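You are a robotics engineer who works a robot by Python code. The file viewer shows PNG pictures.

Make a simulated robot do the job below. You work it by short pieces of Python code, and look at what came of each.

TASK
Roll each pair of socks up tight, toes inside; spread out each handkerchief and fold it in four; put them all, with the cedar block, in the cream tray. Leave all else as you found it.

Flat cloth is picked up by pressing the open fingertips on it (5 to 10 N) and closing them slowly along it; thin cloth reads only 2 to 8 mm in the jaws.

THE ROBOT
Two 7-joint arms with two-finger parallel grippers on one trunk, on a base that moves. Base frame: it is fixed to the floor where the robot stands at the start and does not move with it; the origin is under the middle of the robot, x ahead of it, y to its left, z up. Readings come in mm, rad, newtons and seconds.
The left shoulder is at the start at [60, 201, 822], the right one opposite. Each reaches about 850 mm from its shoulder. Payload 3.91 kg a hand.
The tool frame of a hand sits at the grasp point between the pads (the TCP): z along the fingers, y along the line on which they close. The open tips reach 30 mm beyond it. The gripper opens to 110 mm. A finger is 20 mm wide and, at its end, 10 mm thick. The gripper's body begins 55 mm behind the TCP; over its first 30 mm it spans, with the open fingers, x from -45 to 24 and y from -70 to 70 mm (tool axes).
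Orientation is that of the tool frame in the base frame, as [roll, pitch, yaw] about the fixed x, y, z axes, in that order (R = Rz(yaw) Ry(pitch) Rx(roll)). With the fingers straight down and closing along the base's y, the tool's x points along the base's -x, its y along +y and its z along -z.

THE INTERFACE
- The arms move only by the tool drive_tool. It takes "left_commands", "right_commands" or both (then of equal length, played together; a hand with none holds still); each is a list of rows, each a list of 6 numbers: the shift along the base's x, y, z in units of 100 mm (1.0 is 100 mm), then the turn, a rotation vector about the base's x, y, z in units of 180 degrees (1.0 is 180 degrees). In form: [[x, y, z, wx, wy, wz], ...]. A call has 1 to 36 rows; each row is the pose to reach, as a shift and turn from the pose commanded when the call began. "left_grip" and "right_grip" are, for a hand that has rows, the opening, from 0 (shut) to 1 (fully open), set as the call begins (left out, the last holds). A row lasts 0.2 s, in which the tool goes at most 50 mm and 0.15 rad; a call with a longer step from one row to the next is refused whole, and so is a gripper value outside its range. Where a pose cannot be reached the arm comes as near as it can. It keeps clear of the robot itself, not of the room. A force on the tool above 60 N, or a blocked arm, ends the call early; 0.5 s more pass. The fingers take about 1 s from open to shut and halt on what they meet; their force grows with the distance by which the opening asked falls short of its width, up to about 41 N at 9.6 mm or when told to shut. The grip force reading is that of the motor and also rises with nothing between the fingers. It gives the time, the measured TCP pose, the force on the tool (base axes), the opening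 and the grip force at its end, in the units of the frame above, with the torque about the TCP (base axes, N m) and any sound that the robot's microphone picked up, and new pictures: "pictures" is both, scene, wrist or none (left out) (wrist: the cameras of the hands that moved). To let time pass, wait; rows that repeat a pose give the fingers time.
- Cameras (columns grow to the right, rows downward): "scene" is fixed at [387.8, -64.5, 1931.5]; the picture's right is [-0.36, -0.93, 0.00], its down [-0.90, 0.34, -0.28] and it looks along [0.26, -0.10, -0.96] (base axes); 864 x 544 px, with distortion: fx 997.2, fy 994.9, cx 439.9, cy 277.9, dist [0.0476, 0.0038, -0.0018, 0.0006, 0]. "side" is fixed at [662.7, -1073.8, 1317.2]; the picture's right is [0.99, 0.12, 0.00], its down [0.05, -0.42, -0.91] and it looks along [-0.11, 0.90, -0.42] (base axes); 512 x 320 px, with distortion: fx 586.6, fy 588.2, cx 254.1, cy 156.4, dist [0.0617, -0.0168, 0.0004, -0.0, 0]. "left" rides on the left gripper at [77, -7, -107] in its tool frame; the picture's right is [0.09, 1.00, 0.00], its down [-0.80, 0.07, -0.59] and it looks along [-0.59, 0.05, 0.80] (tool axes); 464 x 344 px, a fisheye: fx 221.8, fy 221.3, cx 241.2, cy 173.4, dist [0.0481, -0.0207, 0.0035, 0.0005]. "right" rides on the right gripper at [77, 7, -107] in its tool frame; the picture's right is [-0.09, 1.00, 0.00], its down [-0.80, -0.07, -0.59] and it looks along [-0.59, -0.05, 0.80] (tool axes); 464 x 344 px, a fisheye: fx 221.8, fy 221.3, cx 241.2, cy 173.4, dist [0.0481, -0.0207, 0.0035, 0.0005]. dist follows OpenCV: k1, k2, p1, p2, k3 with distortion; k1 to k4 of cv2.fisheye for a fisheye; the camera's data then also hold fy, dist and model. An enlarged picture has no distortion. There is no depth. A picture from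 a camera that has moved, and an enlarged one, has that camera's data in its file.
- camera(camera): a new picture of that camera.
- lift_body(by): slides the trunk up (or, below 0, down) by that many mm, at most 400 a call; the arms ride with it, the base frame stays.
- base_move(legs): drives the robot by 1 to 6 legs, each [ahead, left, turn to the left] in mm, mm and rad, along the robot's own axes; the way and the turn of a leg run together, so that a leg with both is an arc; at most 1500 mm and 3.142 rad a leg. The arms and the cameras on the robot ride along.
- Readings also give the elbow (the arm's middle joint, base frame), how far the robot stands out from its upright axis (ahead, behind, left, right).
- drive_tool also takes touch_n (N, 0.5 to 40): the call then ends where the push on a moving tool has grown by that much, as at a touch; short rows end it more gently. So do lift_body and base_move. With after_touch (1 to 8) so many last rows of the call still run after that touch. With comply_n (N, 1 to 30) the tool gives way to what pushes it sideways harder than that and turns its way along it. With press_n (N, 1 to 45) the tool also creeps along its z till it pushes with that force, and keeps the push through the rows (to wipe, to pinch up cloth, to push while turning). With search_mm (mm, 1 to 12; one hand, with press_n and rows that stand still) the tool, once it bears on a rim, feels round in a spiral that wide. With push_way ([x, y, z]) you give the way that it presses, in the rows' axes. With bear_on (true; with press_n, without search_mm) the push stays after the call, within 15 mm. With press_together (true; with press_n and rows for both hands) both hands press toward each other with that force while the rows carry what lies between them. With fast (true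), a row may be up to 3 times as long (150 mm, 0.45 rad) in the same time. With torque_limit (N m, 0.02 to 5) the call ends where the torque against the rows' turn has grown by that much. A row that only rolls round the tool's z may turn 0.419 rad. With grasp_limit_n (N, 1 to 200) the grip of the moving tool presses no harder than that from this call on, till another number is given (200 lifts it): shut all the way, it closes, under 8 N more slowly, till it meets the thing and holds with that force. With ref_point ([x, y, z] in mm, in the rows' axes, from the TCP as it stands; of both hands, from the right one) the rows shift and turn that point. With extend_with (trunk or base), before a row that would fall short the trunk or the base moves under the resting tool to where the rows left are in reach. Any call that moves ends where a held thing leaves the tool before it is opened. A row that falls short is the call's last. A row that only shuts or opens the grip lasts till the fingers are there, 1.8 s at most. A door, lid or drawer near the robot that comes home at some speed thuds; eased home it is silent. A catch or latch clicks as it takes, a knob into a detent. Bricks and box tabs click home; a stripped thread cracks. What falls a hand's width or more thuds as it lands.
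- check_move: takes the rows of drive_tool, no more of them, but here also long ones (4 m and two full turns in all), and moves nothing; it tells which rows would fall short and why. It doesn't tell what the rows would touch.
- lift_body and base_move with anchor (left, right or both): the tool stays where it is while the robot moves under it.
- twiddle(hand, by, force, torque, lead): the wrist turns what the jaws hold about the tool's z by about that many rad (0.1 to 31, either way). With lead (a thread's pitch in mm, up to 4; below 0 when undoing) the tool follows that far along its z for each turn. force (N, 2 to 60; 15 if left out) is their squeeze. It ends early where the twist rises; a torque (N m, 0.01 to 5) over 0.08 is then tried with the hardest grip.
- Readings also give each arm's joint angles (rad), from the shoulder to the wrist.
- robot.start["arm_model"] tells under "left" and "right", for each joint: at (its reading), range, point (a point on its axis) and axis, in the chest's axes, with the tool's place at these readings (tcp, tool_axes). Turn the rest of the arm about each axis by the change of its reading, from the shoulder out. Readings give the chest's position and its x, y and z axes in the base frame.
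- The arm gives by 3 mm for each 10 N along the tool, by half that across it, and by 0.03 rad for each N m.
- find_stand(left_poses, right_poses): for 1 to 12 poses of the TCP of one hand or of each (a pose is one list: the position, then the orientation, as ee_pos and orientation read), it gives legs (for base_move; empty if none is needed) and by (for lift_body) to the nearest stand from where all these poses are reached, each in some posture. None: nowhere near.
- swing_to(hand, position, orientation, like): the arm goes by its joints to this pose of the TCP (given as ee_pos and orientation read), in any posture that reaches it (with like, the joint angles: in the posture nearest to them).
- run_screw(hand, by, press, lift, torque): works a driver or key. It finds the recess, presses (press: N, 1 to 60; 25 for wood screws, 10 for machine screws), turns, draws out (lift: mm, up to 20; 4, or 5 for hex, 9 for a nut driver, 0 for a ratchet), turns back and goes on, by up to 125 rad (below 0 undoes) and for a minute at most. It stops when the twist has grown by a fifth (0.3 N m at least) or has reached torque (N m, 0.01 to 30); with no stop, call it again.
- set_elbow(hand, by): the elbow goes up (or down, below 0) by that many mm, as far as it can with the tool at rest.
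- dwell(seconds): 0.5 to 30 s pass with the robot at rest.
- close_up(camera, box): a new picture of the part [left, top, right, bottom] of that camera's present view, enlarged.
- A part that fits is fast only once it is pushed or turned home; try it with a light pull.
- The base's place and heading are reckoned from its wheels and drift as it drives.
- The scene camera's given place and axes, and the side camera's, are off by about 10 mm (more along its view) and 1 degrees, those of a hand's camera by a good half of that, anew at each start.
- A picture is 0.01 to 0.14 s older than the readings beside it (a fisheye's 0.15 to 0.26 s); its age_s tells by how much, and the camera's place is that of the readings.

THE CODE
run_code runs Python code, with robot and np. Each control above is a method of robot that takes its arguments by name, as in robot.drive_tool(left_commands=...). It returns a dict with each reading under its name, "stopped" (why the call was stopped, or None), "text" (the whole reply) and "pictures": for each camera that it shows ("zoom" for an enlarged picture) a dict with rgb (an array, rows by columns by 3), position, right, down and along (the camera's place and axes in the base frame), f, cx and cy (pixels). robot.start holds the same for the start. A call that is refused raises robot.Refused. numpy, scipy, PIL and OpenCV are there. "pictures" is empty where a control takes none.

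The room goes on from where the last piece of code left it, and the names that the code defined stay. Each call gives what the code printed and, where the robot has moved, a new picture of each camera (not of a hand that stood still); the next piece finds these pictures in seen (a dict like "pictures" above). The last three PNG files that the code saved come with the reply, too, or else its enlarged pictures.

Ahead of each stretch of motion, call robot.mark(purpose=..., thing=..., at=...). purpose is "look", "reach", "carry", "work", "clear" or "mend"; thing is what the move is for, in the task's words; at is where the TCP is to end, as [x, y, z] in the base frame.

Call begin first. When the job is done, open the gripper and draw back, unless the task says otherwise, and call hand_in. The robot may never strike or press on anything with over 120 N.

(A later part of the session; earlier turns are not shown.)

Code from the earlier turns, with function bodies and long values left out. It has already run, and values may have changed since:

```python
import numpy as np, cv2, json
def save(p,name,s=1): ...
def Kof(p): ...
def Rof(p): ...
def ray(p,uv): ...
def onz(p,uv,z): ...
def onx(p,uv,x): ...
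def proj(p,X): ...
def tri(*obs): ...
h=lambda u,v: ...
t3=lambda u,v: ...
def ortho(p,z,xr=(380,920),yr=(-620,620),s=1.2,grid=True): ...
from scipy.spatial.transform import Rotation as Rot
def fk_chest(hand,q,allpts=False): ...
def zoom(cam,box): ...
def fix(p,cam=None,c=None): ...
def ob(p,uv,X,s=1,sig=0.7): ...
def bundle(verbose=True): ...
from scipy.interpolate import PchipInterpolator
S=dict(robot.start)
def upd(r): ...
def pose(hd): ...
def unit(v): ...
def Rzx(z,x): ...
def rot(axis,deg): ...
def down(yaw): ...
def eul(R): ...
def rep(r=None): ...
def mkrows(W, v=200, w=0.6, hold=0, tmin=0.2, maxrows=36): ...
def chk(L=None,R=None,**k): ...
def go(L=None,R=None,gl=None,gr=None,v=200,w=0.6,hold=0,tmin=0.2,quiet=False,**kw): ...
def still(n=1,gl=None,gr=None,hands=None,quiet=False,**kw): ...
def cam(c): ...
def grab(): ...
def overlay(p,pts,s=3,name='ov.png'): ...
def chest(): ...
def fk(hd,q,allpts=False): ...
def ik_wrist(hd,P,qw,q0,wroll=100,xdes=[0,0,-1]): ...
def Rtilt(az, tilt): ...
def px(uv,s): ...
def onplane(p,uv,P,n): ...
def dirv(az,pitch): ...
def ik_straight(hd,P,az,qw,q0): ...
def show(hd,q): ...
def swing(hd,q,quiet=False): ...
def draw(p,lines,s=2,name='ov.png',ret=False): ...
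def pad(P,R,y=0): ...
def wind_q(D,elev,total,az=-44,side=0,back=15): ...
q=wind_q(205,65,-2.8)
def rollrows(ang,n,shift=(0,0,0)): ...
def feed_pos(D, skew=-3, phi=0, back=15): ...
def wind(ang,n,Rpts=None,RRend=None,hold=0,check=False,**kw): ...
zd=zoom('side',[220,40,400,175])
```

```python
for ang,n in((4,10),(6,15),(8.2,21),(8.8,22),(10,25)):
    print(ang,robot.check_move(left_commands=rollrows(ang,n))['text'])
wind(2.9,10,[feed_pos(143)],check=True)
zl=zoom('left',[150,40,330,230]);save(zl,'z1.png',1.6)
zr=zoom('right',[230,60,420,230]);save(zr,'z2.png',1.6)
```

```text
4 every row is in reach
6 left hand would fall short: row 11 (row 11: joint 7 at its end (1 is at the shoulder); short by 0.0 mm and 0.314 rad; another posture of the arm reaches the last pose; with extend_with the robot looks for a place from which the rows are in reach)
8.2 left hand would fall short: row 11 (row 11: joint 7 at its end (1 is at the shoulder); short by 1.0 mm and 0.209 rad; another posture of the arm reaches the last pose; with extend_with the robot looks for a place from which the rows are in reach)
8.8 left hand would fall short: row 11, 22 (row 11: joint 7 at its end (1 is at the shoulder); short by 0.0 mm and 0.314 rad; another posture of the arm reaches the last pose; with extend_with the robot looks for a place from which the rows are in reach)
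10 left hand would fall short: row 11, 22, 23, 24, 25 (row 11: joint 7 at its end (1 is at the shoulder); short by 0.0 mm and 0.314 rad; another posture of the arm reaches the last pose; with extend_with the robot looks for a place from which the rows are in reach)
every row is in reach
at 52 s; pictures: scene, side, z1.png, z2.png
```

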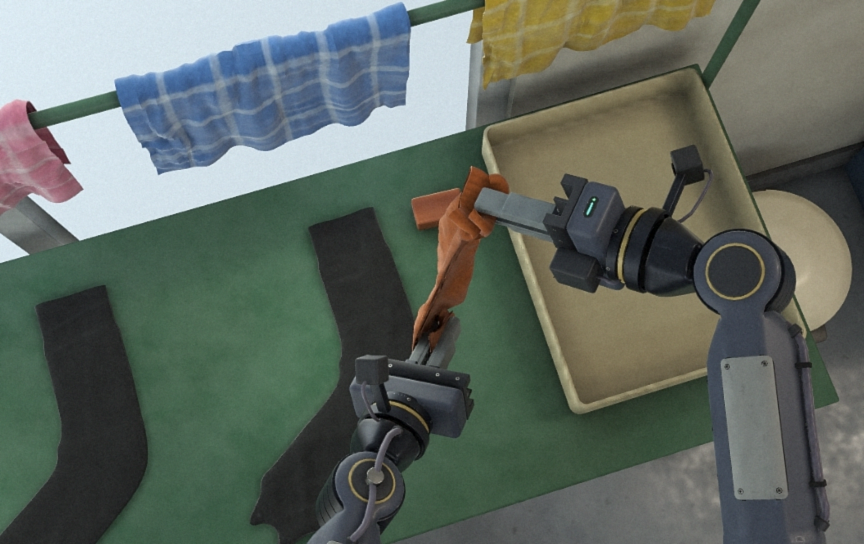

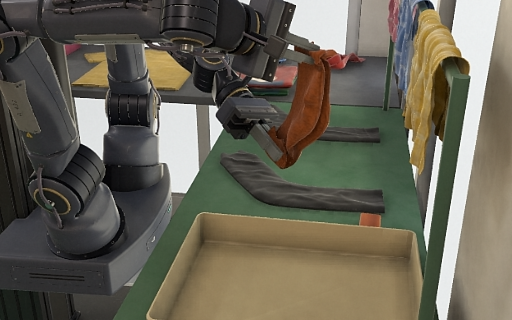

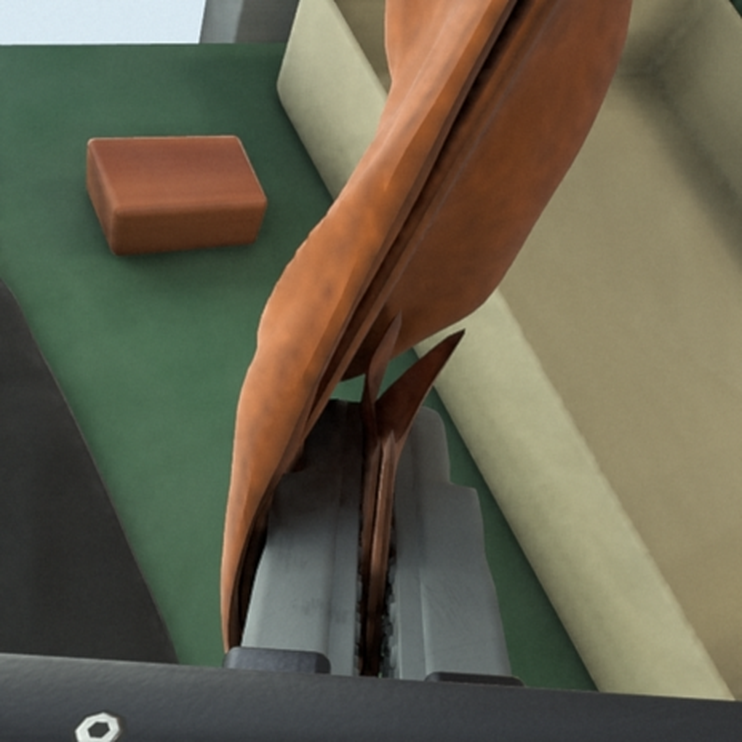

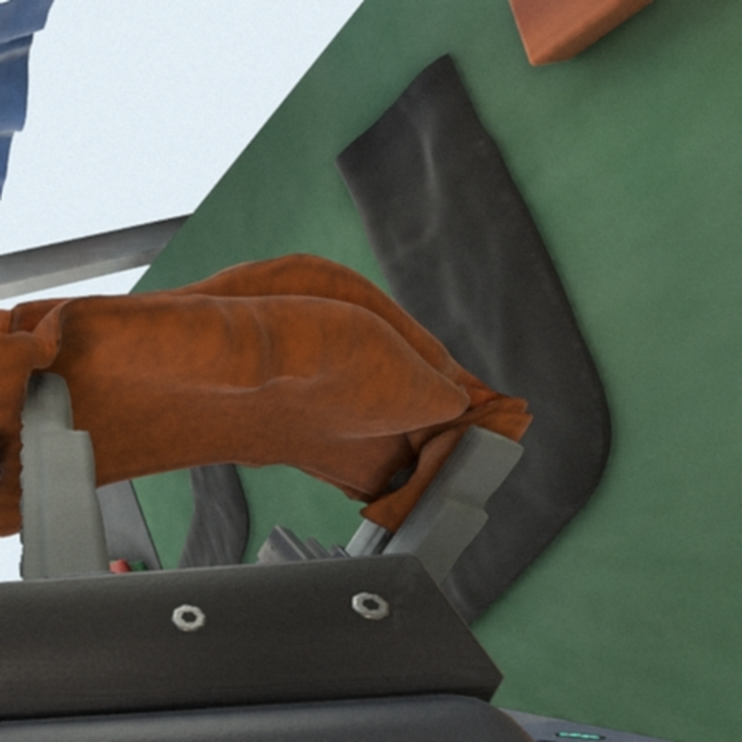

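```python
wind(2.9,10,[feed_pos(143)])
zd=zoom('side',[220,60,380,180]);save(zd,'z2.png',2)
zr=zoom('right',[230,60,420,230]);save(zr,'z1.png',1.6)
```

```text
t=54.0 stop=None
 L p=[578.2, -134.9, 902.5] z=[0.64, -0.6, -0.48] x=[-0.41, 0.26, -0.88] F=[0.5, 0.1, 1.3] open=4.0 gf=23.7 q=[-1.46, 0.68, -0.8, 1.78, -1.57, -0.14, 1.82]
 R p=[603.2, -197.3, 1042.8] z=[0.66, 0.65, -0.38] x=[0.7, -0.71, 0.0] F=[-0.7, 0.0, -2.4] open=6.9 gf=23.0 q=[0.15, -0.09, -0.09, 1.64, 0.81, 1.03, -2.97]
!! left joints allow a turn about the tool's z of: [5.934, -5.585]
!! right joints allow a turn about the tool's z of: [5.934, 0.0]
at 55 s; pictures: scene, right, left, side, z2.png, z1.png
```

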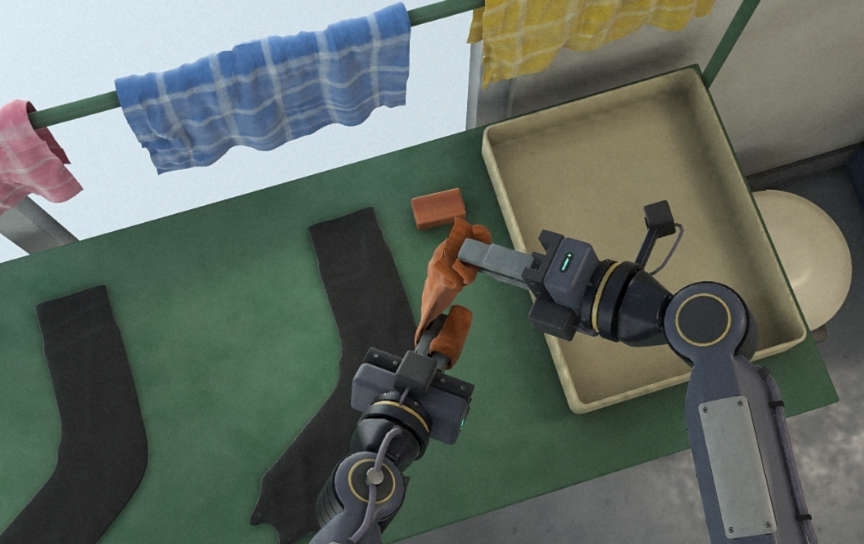

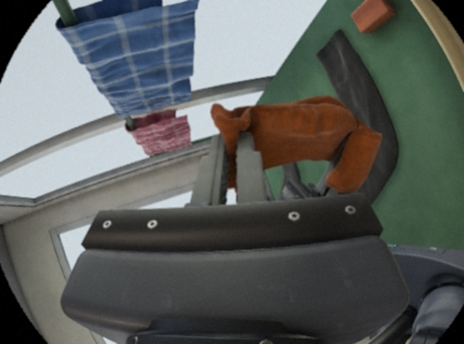

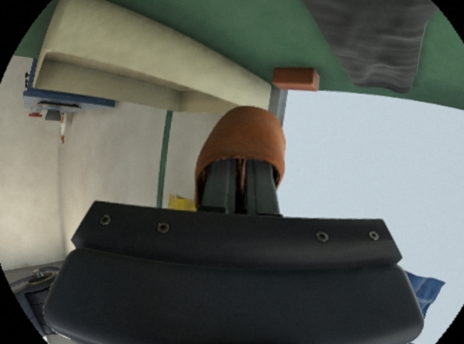

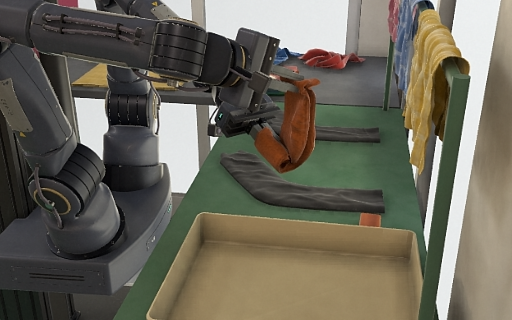

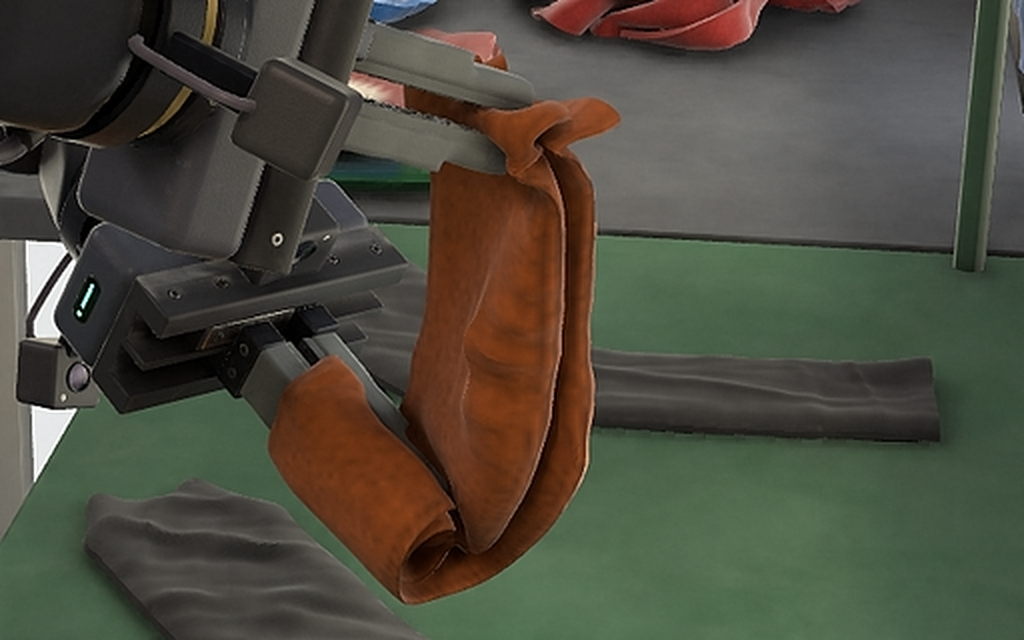

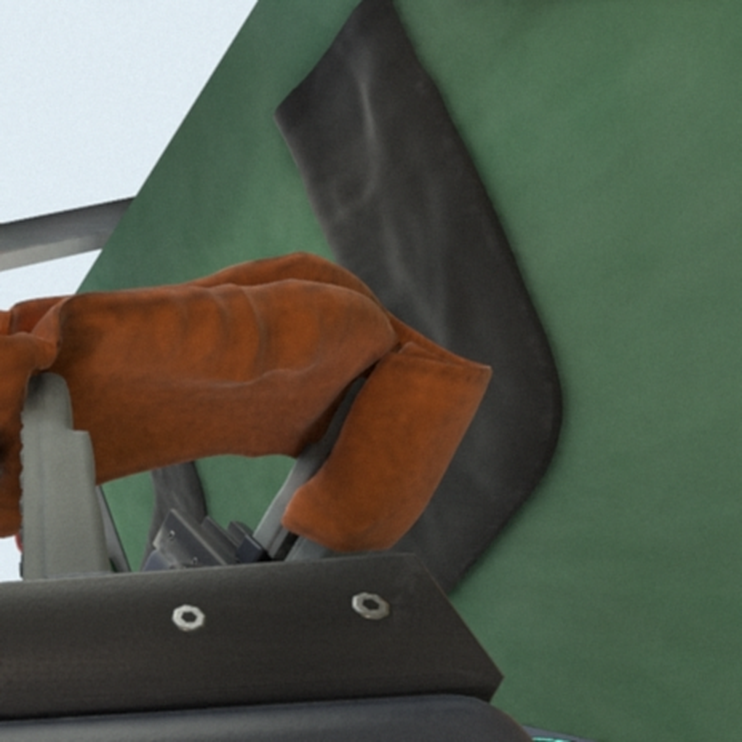

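```python
def ease(n):
    u=np.arange(1,n+1)/n;a=min(0.5,1.5/n)
    return np.where(u<a,u*u/(2*a),np.where(u>1-a,1-a-(1-u)**2/(2*a),u-a/2))/(1-a)
def traj(fL=None,fR=None,n=12,hold=0,check=False,gl=None,gr=None,**kw):
    a={}
    for hd,f in(('left',fL),('right',fR)):
        if f is None: continue
        p0,R0=pose(hd);rows=[]
        for u in ease(n):
            p,R=f(u);rows.append(list((p-p0)/100)+list(Rot.from_matrix(R@R0.T).as_rotvec()/np.pi))
        a[hd+'_commands']=rows+[rows[-1]]*hold
    if check: t=robot.check_move(**a)['text'];print(t);return t
    if gl is not None:a['left_grip']=gl/110
    if gr is not None:a['right_grip']=gr/110
    r=upd(robot.drive_tool(**a,**kw));rep()
    for ln in r['text'].split('\n'):
        if any(k in ln for k in('short','sound','heard','left the','allow')): print('!!',ln)
def slerp(Ra,Rb,u): return Rot.from_rotvec(Rot.from_matrix(Rb@Ra.T).as_rotvec()*u).as_matrix()@Ra
def mframe(z):
    up=unit(np.array([0,0,1.])-z*z[2]);return up,np.cross(z,up)
def plan_wind(ang,Pend,zend,rad1,phi1,ax1,tilt1,rollR=0):
    pL,RL=pose('left');pR,RR=pose('right');z0=RL[:,2];zend=unit(zend)
    rv=np.cross(z0,zend);rv=rv/max(np.linalg.norm(rv),1e-9)*np.arccos(np.clip(z0@zend,-1,1))
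    up,near=mframe(z0);v=pR+30*RR[:,2]-pL
    ax0=v@z0;rad0=np.hypot(v@up,v@near);phi0=np.degrees(np.arctan2(v@near,v@up));print('now rad %.0f phi %.0f ax %.0f'%(rad0,phi0,ax0))
    up1,near1=mframe(zend);t=np.radians(tilt1)
    RR1=Rzx(-np.cos(t)*up1-np.sin(t)*near1,zend)@rot([0,0,1],rollR)
    def fL(u): return pL+(np.array(Pend)-pL)*u,Rot.from_rotvec(rv*u).as_matrix()@RL@Rot.from_rotvec([0,0,-ang*u]).as_matrix()
    def fR(u):
        p,R=fL(u);z=R[:,2];up,near=mframe(z);ph=np.radians(phi0+(phi1-phi0)*u)
        tip=p+(ax0+(ax1-ax0)*u)*z+(rad0+(rad1-rad0)*u)*(np.cos(ph)*up+np.sin(ph)*near);Ro=slerp(RR,RR1,u)
        return tip-30*Ro[:,2],Ro
    return fL,fR
fL,fR=plan_wind(1.7,[590,-146,985],dirv(-44,-5),76,55,6,52)
print(fR(1)[0].round(0),fR(1)[1].round(2))
traj(fL,fR,16,check=True)
```

```text
now rad 143 phi 0 ax -7
[ 539. -216. 1046.] [[ 0.72 -0.48  0.51]
 [-0.69 -0.4   0.6 ]
 [-0.09 -0.79 -0.61]]
every row is in reach
at 56 s; pictures: scene, side
```

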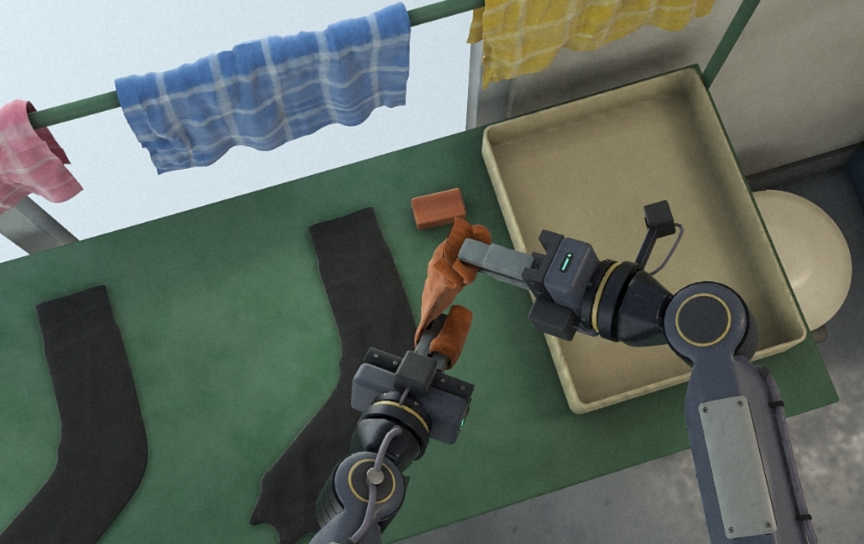

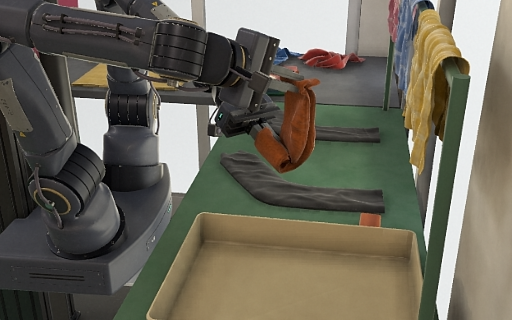

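```python
robot.mark(purpose='work',thing='orange socks: roll up',at=[590,-146,985])
traj(fL,fR,16)
zd=zoom('side',[220,20,380,140]);save(zd,'z2.png',2)
zr=zoom('right',[150,40,360,230]);save(zr,'z1.png',1.6)
zs=zoom('scene',[360,250,560,400]);save(zs,'z3.png',1)
```

```text
t=59.3 stop=None
 L p=[589.6, -146.1, 984.5] z=[0.72, -0.69, -0.09] x=[-0.66, -0.71, 0.22] F=[-0.7, -0.5, 0.1] open=4.0 gf=24.6 q=[-1.52, 0.69, -0.87, 1.81, -0.26, -0.43, 2.26]
 R p=[538.6, -215.9, 1047.2] z=[0.51, 0.6, -0.61] x=[0.72, -0.69, -0.08] F=[1.4, 0.2, -0.8] open=6.9 gf=22.5 q=[0.18, -0.18, -0.05, 1.55, 0.5, 1.31, -2.69]
!! left joints allow a turn about the tool's z of: [0.524, -4.014]
!! right joints allow a turn about the tool's z of: [5.76, -0.349]
at 59 s; pictures: scene, right, left, side, z2.png, z1.png, z3.png
```

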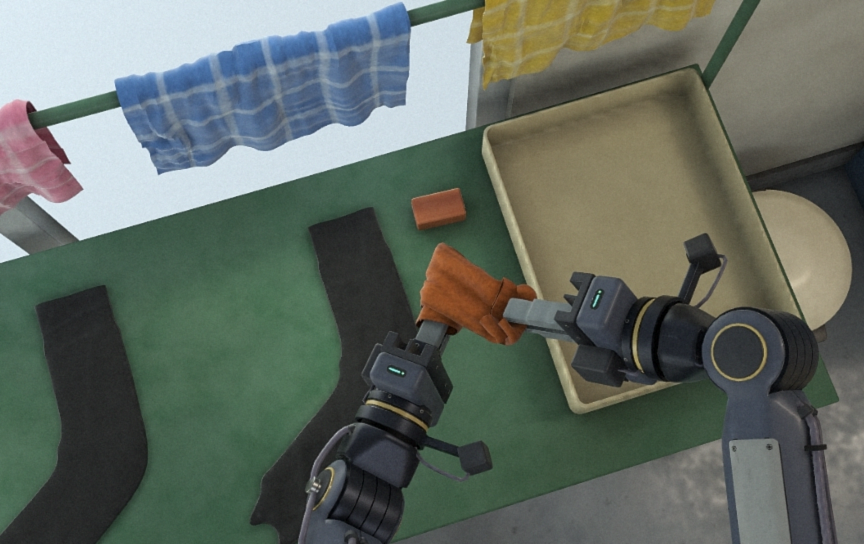

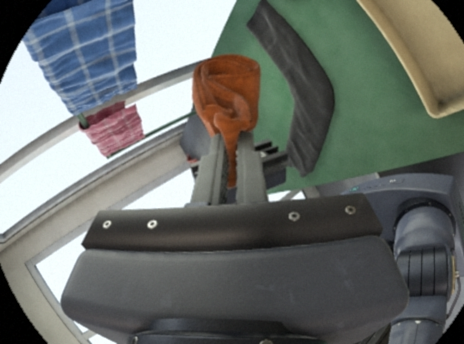

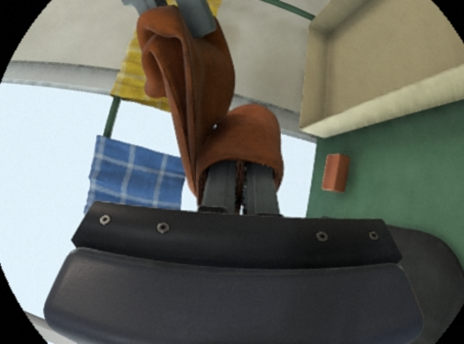

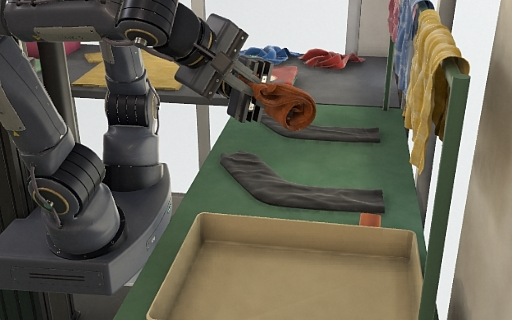

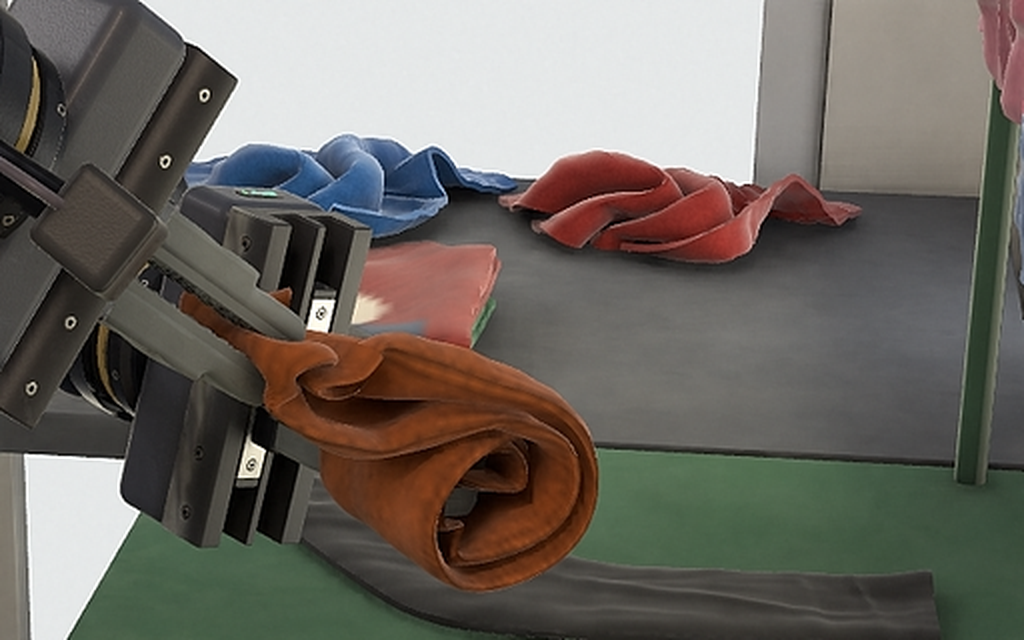

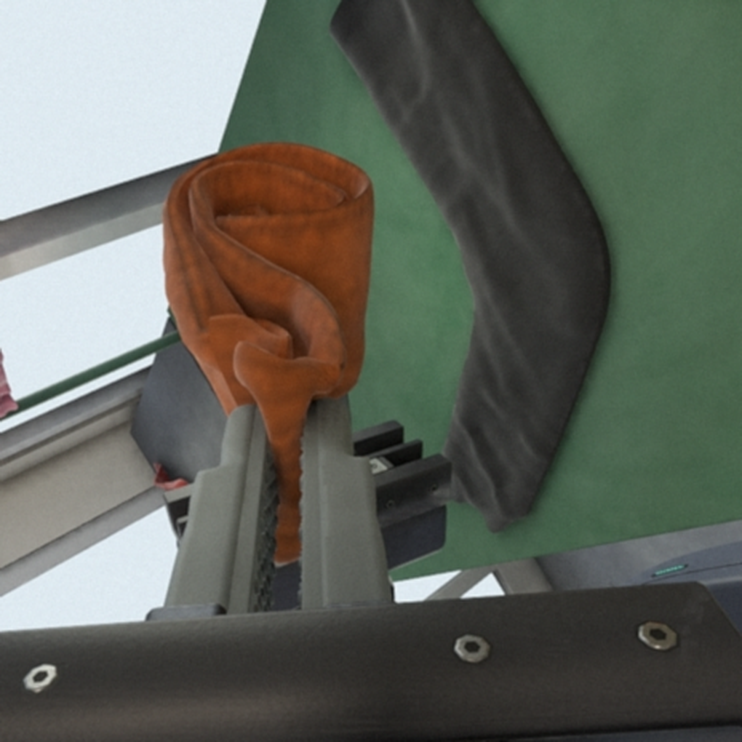

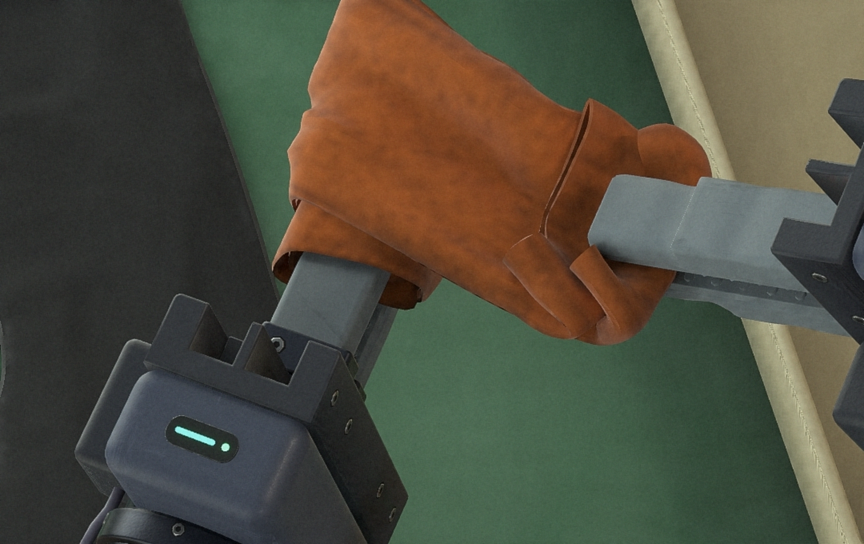

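```python
pL,RL=pose('left')
fL,fR=plan_wind(0.55,pL,RL[:,2],55,75,10,52)
t=traj(fL,fR,5,check=True)
if 'every' in t:
    traj(fL,fR,5)
    pL,RL=pose('left');pR,RR=pose('right');up,near=mframe(RL[:,2])
    robot.mark(purpose='reach',thing='orange sock roll',at=(pL+40*RL[:,2]).tolist())
    go(R=[(pL+18*RL[:,2]-88*RR[:,2],RR),(pL+38*RL[:,2]-88*RR[:,2],RR)],gr=78,v=50,hold=1)
zd=zoom('side',[220,30,380,150]);save(zd,'z2.png',2)
zr=zoom('right',[130,20,360,230]);save(zr,'z1.png',1.6)
zs=zoom('scene',[360,230,560,380]);save(zs,'z3.png',1)
```

```text
now rad 77 phi 54 ax 6
every row is in reach
t=60.8 stop=None
 L p=[588.6, -146.7, 983.8] z=[0.71, -0.7, -0.09] x=[-0.46, -0.56, 0.69] F=[-1.9, -2.3, -2.0] open=4.0 gf=23.8 q=[-1.4, 0.61, -0.69, 1.81, -0.09, -0.41, 2.55]
 R p=[545.9, -208.9, 1016.2] z=[0.51, 0.61, -0.61] x=[0.72, -0.69, -0.09] F=[1.9, 1.4, 1.0] open=6.9 gf=23.6 q=[0.18, -0.16, -0.06, 1.64, 0.52, 1.24, -2.75]
!! left joints allow a turn about the tool's z of: [1.047, -3.491]
!! right joints allow a turn about the tool's z of: [5.76, -0.175]
t=62.6 stop=None
 L p=[590.0, -145.6, 984.7] z=[0.72, -0.69, -0.09] x=[-0.46, -0.56, 0.69] F=[0.6, 0.5, -0.5] open=4.0 gf=24.5 q=[-1.4, 0.61, -0.69, 1.81, -0.1, -0.41, 2.55]
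 R p=[571.1, -228.0, 1033.6] z=[0.5, 0.61, -0.62] x=[0.72, -0.69, -0.1] F=[-0.6, -0.7, -0.6] open=78.2 gf=0.1 q=[0.19, -0.07, -0.08, 1.48, 0.51, 1.31, -2.72]
at 64 s; pictures: scene, right, left, side, z2.png, z1.png, z3.png
```

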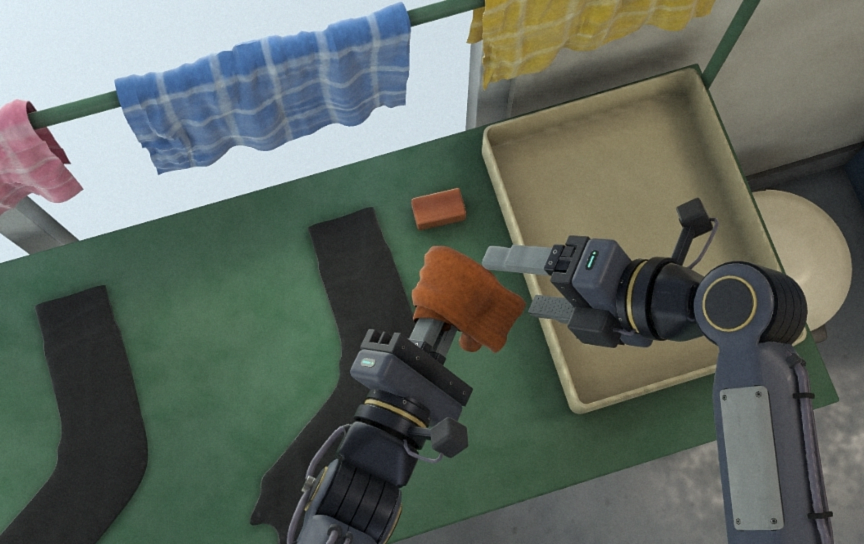

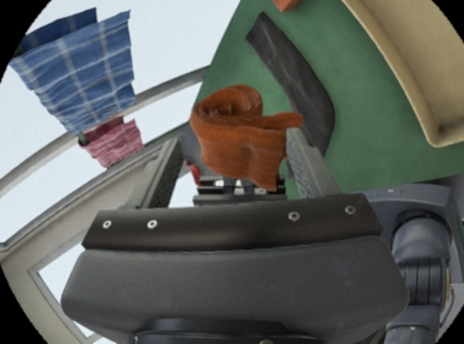

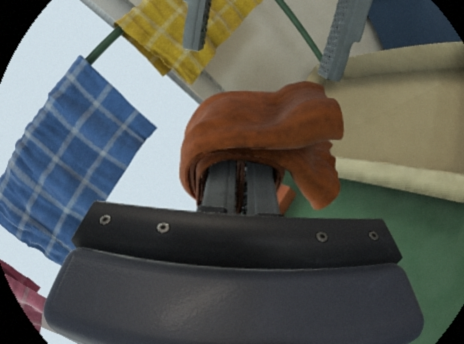

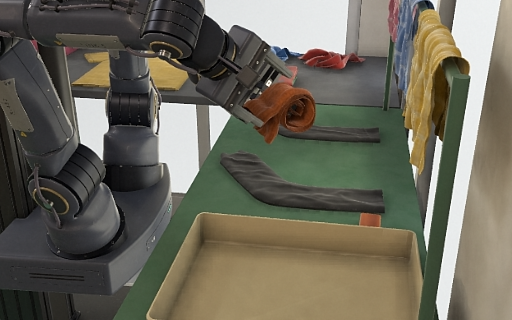

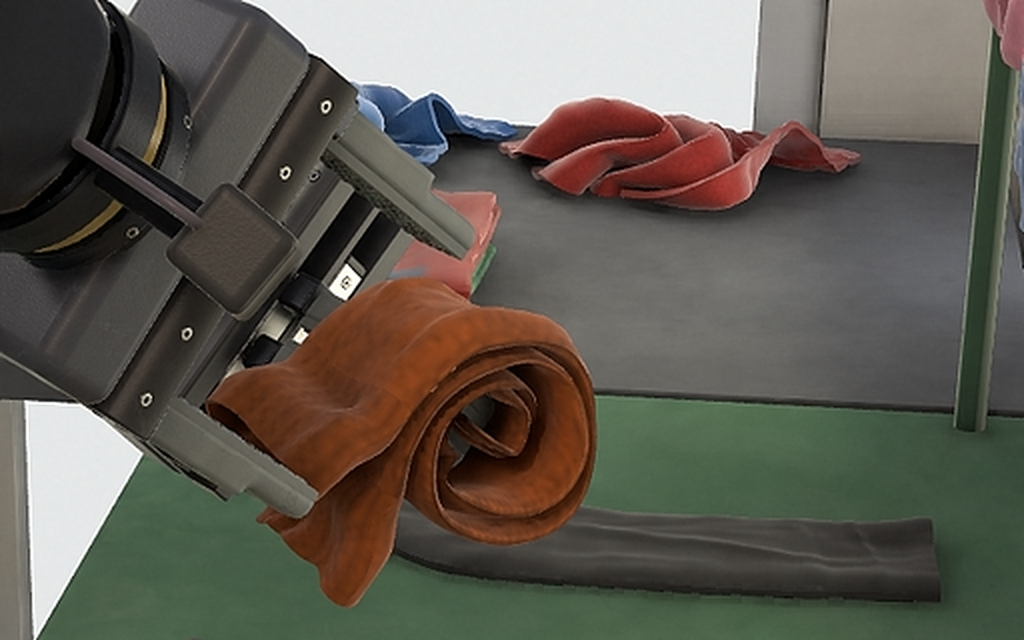

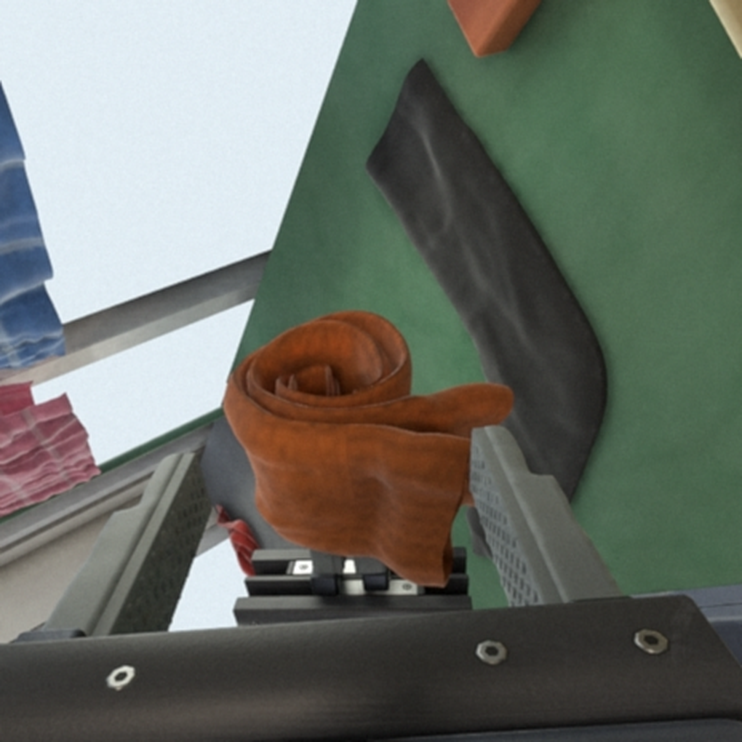

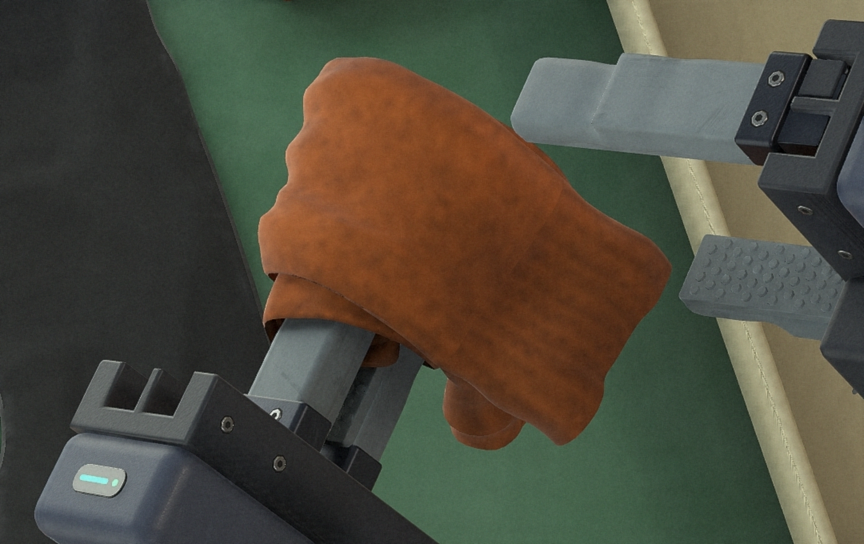

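```python
pL,RL=pose('left');zL=RL[:,2];up,near=mframe(zL)
def mloc(X): v=np.array(X)-pL;return np.round([v@zL,v@near,v@up],0)
ZS,ZD,ZR=fix(zs),fix(zd),fix(zr)
for nm,uv,zz in(('tipside far',(330,60),0),('tipside top',(440,85),25),('tipside near',(560,175),10),('bodyside far',(268,275),0),('bodyside top',(360,310),22),('first wrap',(320,320),15)):
    print(nm,mloc(onplane(ZS,uv,pL+zz*up,up)))
print('outer cuff tipside',mloc(tri((ZS,(668,265)),(ZD,px((292,505),2)))[0]))
a=tri((ZS,(568,442)),(ZD,px((210,405),2)),(ZR,px((447,585),1.6)));print('outer cuff bodyside',mloc(a[0]),a[1])
a=tri((ZD,px((343,603),2)),(ZR,px((512,398),1.6)));print('inner cuff tipside',mloc(a[0]),a[1])
a=tri((ZD,px((262,518),2)),(ZS,(485,445)));print('inner cuff bodyside',mloc(a[0]),a[1])
ring=[(595,430),(560,325),(490,310),(420,365),(405,470),(430,515),(500,543),(560,515)]
for ax in(45,):print([mloc(onplane(ZD,px(u,2),pL+ax*zL,zL)).tolist() for u in ring])
a=tri((ZD,px((500,543),2)),(ZR,px((405,345),1.6)));print(mloc(a[0]),a[1])
a=tri((ZD,px((478,378),2)),(ZR,px((278,378),1.6)));print('core',mloc(a[0]),a[1])
print('R',mloc(pose('right')[0]))
```

```text
tipside far [ 54. -38.  -0.]
tipside top [51. -5. 25.]
tipside near [46. 33. 10.]
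bodyside far [ -9. -28.  -0.]
bodyside top [-14.   0.  22.]
first wrap [-19.  -9.  15.]
outer cuff tipside [39. 70. -7.]
outer cuff bodyside [-18.  62.   2.] [1.0, 2.2, 1.3]
inner cuff tipside [ 32.  45. -51.] [1.4, 1.4]
inner cuff bodyside [-16.  40. -42.] [1.4, 1.4]
[[45.0, -49.0, -10.0], [45.0, -28.0, 31.0], [45.0, 3.0, 43.0], [45.0, 30.0, 31.0], [45.0, 33.0, -3.0], [45.0, 21.0, -21.0], [45.0, -11.0, -40.0], [45.0, -37.0, -37.0]]
[ 45.  -7. -41.] [4.0, 4.0]
core [58. 18. 29.] [0.5, 0.5]
R [39. 72. 52.]
at 64 s; pictures: none, as the robot has not moved
```

```python
def Rover(tilt): t=np.radians(tilt);return Rzx(-np.cos(t)*up-np.sin(t)*near,zL)
def mpos(ax,nr,u_): return pL+ax*zL+nr*near+u_*up
Rf=Rover(-15)
W=[(mpos(33,42,82),Rover(25)),(mpos(29,4,0)-68*Rf[:,2],Rover(-10)),(mpos(29,1,0)-4*Rf[:,2],Rf)]
r=chk(R=W,v=90)
if 'every' in r['text']:
    robot.mark(purpose='reach',thing='orange sock roll',at=W[-1][0].tolist())
    go(R=W,gr=110,v=90)
zd=zoom('side',[220,30,380,150]);save(zd,'z2.png',2)
zl=zoom('left',[130,20,360,230]);save(zl,'z1.png',1.6)
```

```text
15 rows: right hand would fall short: row 8, 9, 10, 11, 12, 13, 14 (row 8: joint 6 at its end (1 is at the shoulder); short by 6.0 mm and 0.052 rad; another posture of the arm reaches the last pose; with extend_with the robot looks for a place from which the rows are in reach)
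at 64 s; pictures: scene, side, z2.png, z1.png
```

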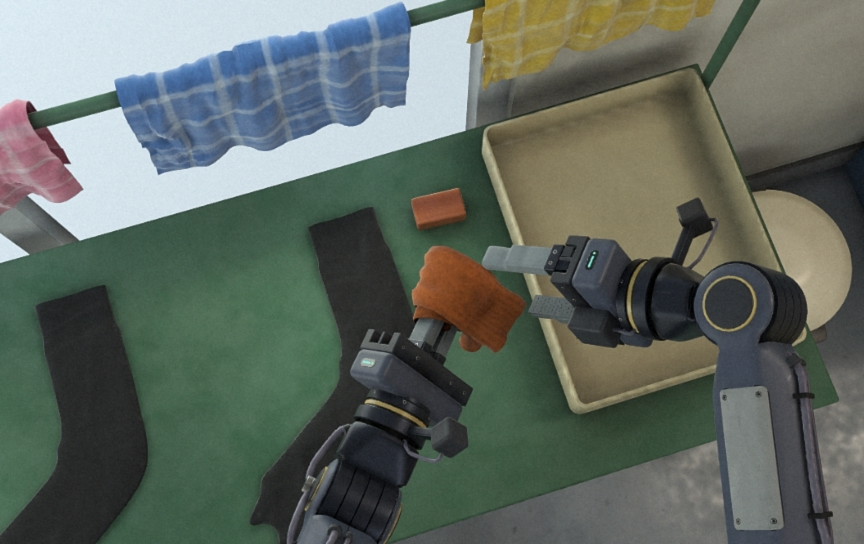

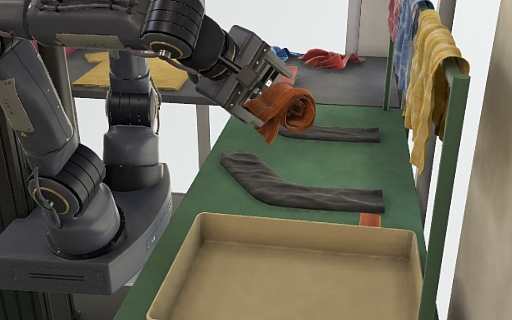

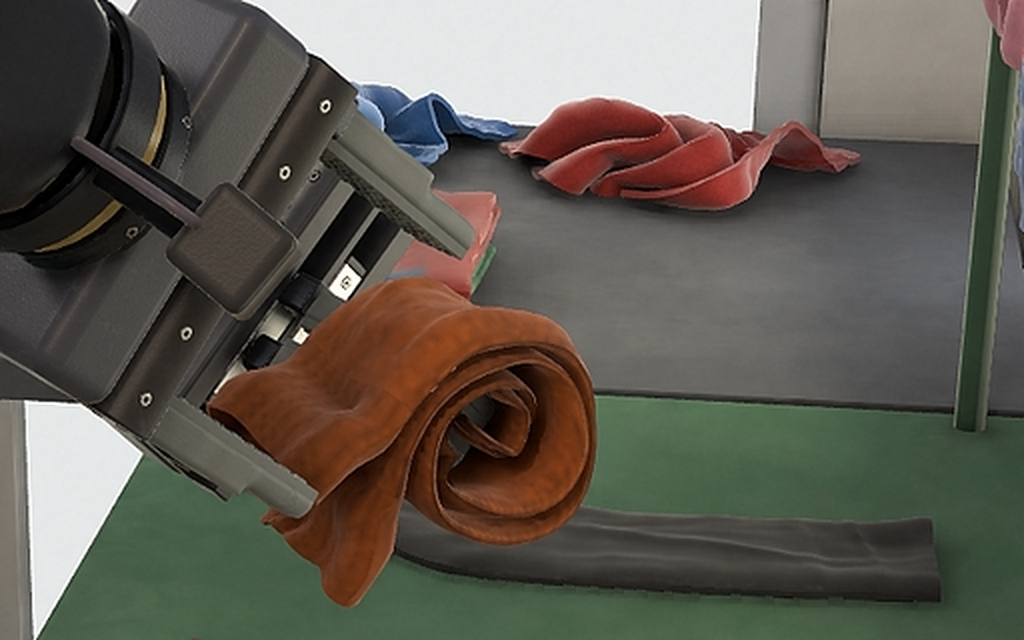

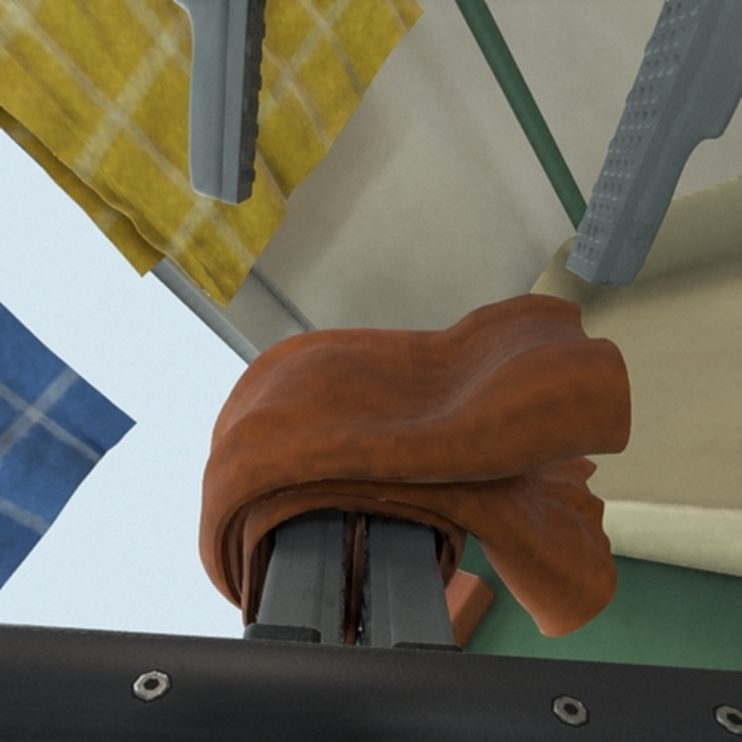

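```python
dz=np.array([0,0,-85.]);Rf=Rover(-12)
W=[(mpos(33,42,82)+.65*dz,Rover(25)),(mpos(29,4,0)-68*Rf[:,2]+dz,Rover(-8)),(mpos(29,1,0)-4*Rf[:,2]+dz,Rf)]
WL=[(pL+.65*dz,RL),(pL+dz,RL),(pL+dz,RL)]
r=chk(L=WL,R=W,v=90)
if 'every' in r['text']:
    robot.mark(purpose='reach',thing='orange sock roll',at=W[-1][0].tolist())
    go(L=WL,R=W,gr=110,v=90)
    zd=zoom('side',[220,70,380,190]);save(zd,'z2.png',2)
    zl=zoom('left',[130,20,360,230]);save(zl,'z1.png',1.6)
```

```text
15 rows: every row is in reach
t=67.1 stop=None
 L p=[589.7, -145.5, 899.7] z=[0.71, -0.69, -0.08] x=[-0.46, -0.56, 0.69] F=[0.5, 0.8, -0.6] open=4.0 gf=24.2 q=[-1.35, 0.78, -0.67, 1.93, -0.06, -0.68, 2.59]
 R p=[610.3, -165.8, 901.0] z=[-0.2, -0.1, -0.97] x=[0.72, -0.69, -0.08] F=[0.2, 0.3, 0.4] open=109.9 gf=0.1 q=[-0.13, 0.48, 0.13, 1.21, -0.44, 1.76, -2.12]
at 67 s; pictures: scene, right, left, side, z2.png, z1.png
```

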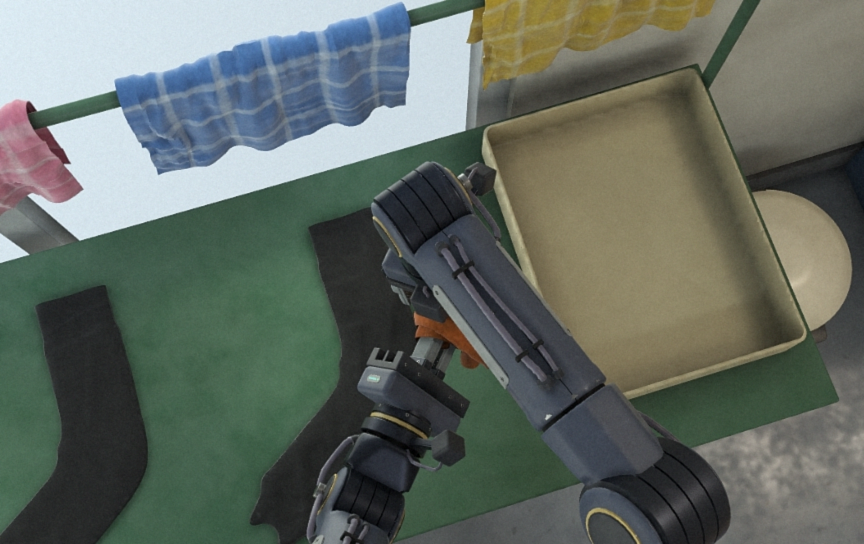

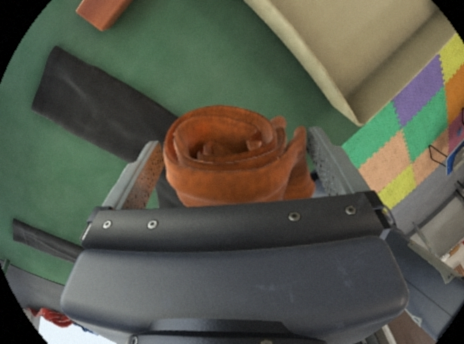

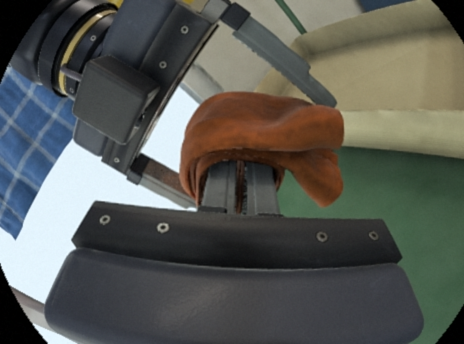

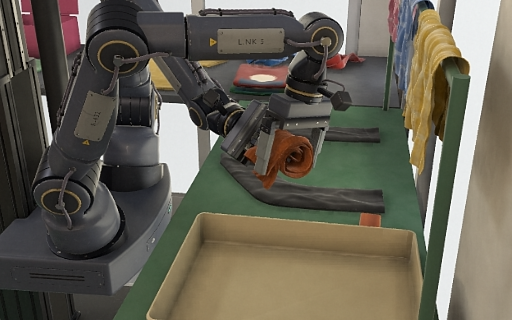

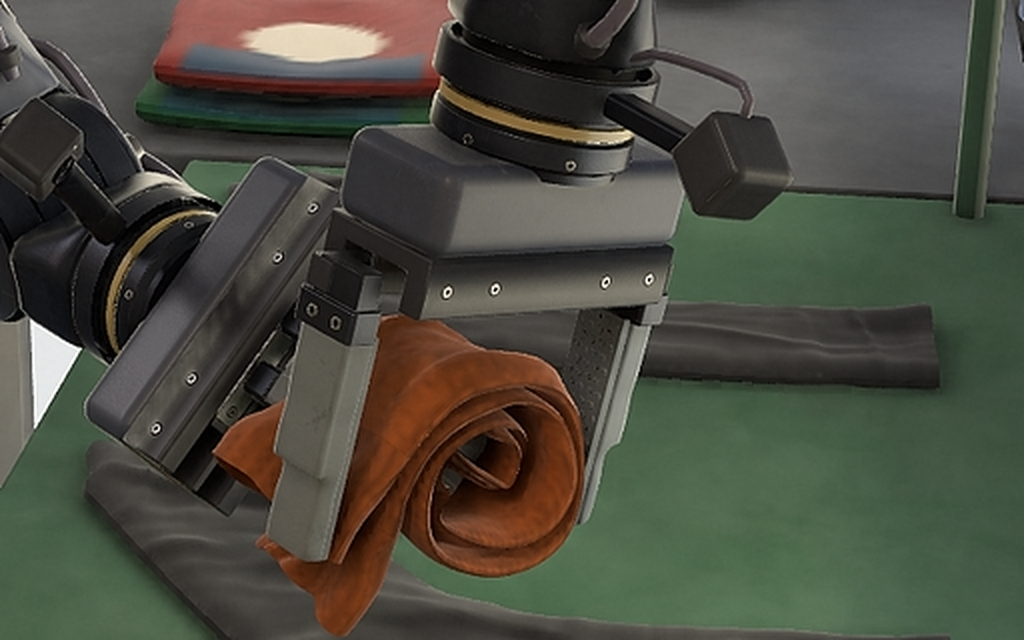

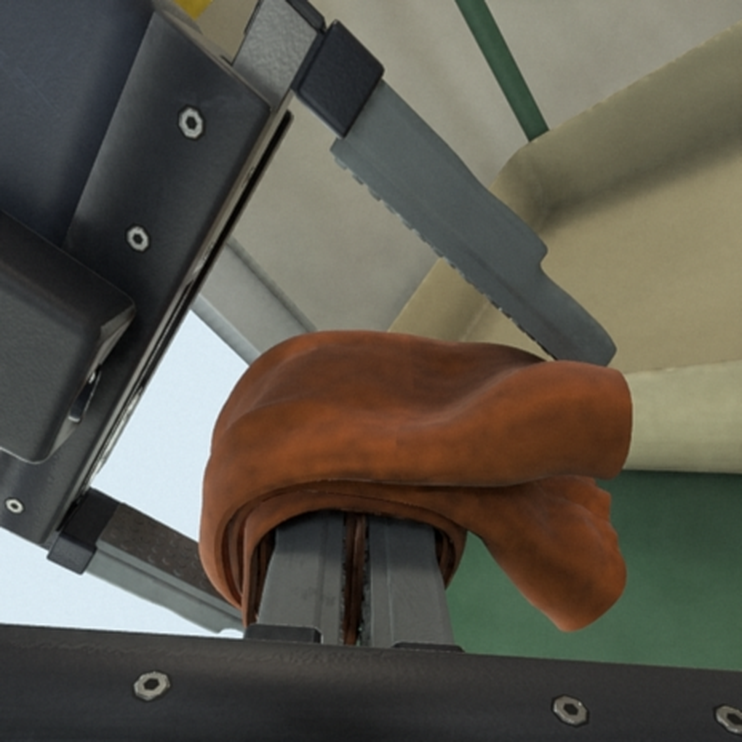

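```python
pL,RL=pose('left');pR,RR=pose('right')
go(R=[(pR-4*zL+3*RR[:,2]-1*near,RR)],gr=48,v=20,hold=3,grasp_limit_n=200)
zd=zoom('side',[220,70,380,190]);save(zd,'z2.png',2)
zl=zoom('left',[130,20,360,230]);save(zl,'z1.png',1.6)
zr=zoom('right',[130,60,340,230]);save(zr,'z3.png',1.6)
```

```text
t=68.7 stop=None
 L p=[589.7, -145.3, 899.3] z=[0.71, -0.69, -0.09] x=[-0.46, -0.56, 0.69] F=[0.6, 1.5, -1.5] open=4.0 gf=23.9 q=[-1.35, 0.78, -0.67, 1.93, -0.06, -0.68, 2.59]
 R p=[607.9, -163.3, 899.1] z=[-0.21, -0.09, -0.97] x=[0.72, -0.69, -0.09] F=[0.2, -0.3, 1.4] open=49.2 gf=3.4 q=[-0.13, 0.48, 0.13, 1.22, -0.43, 1.76, -2.11]
at 70 s; pictures: scene, right, side, z2.png, z1.png, z3.png
```

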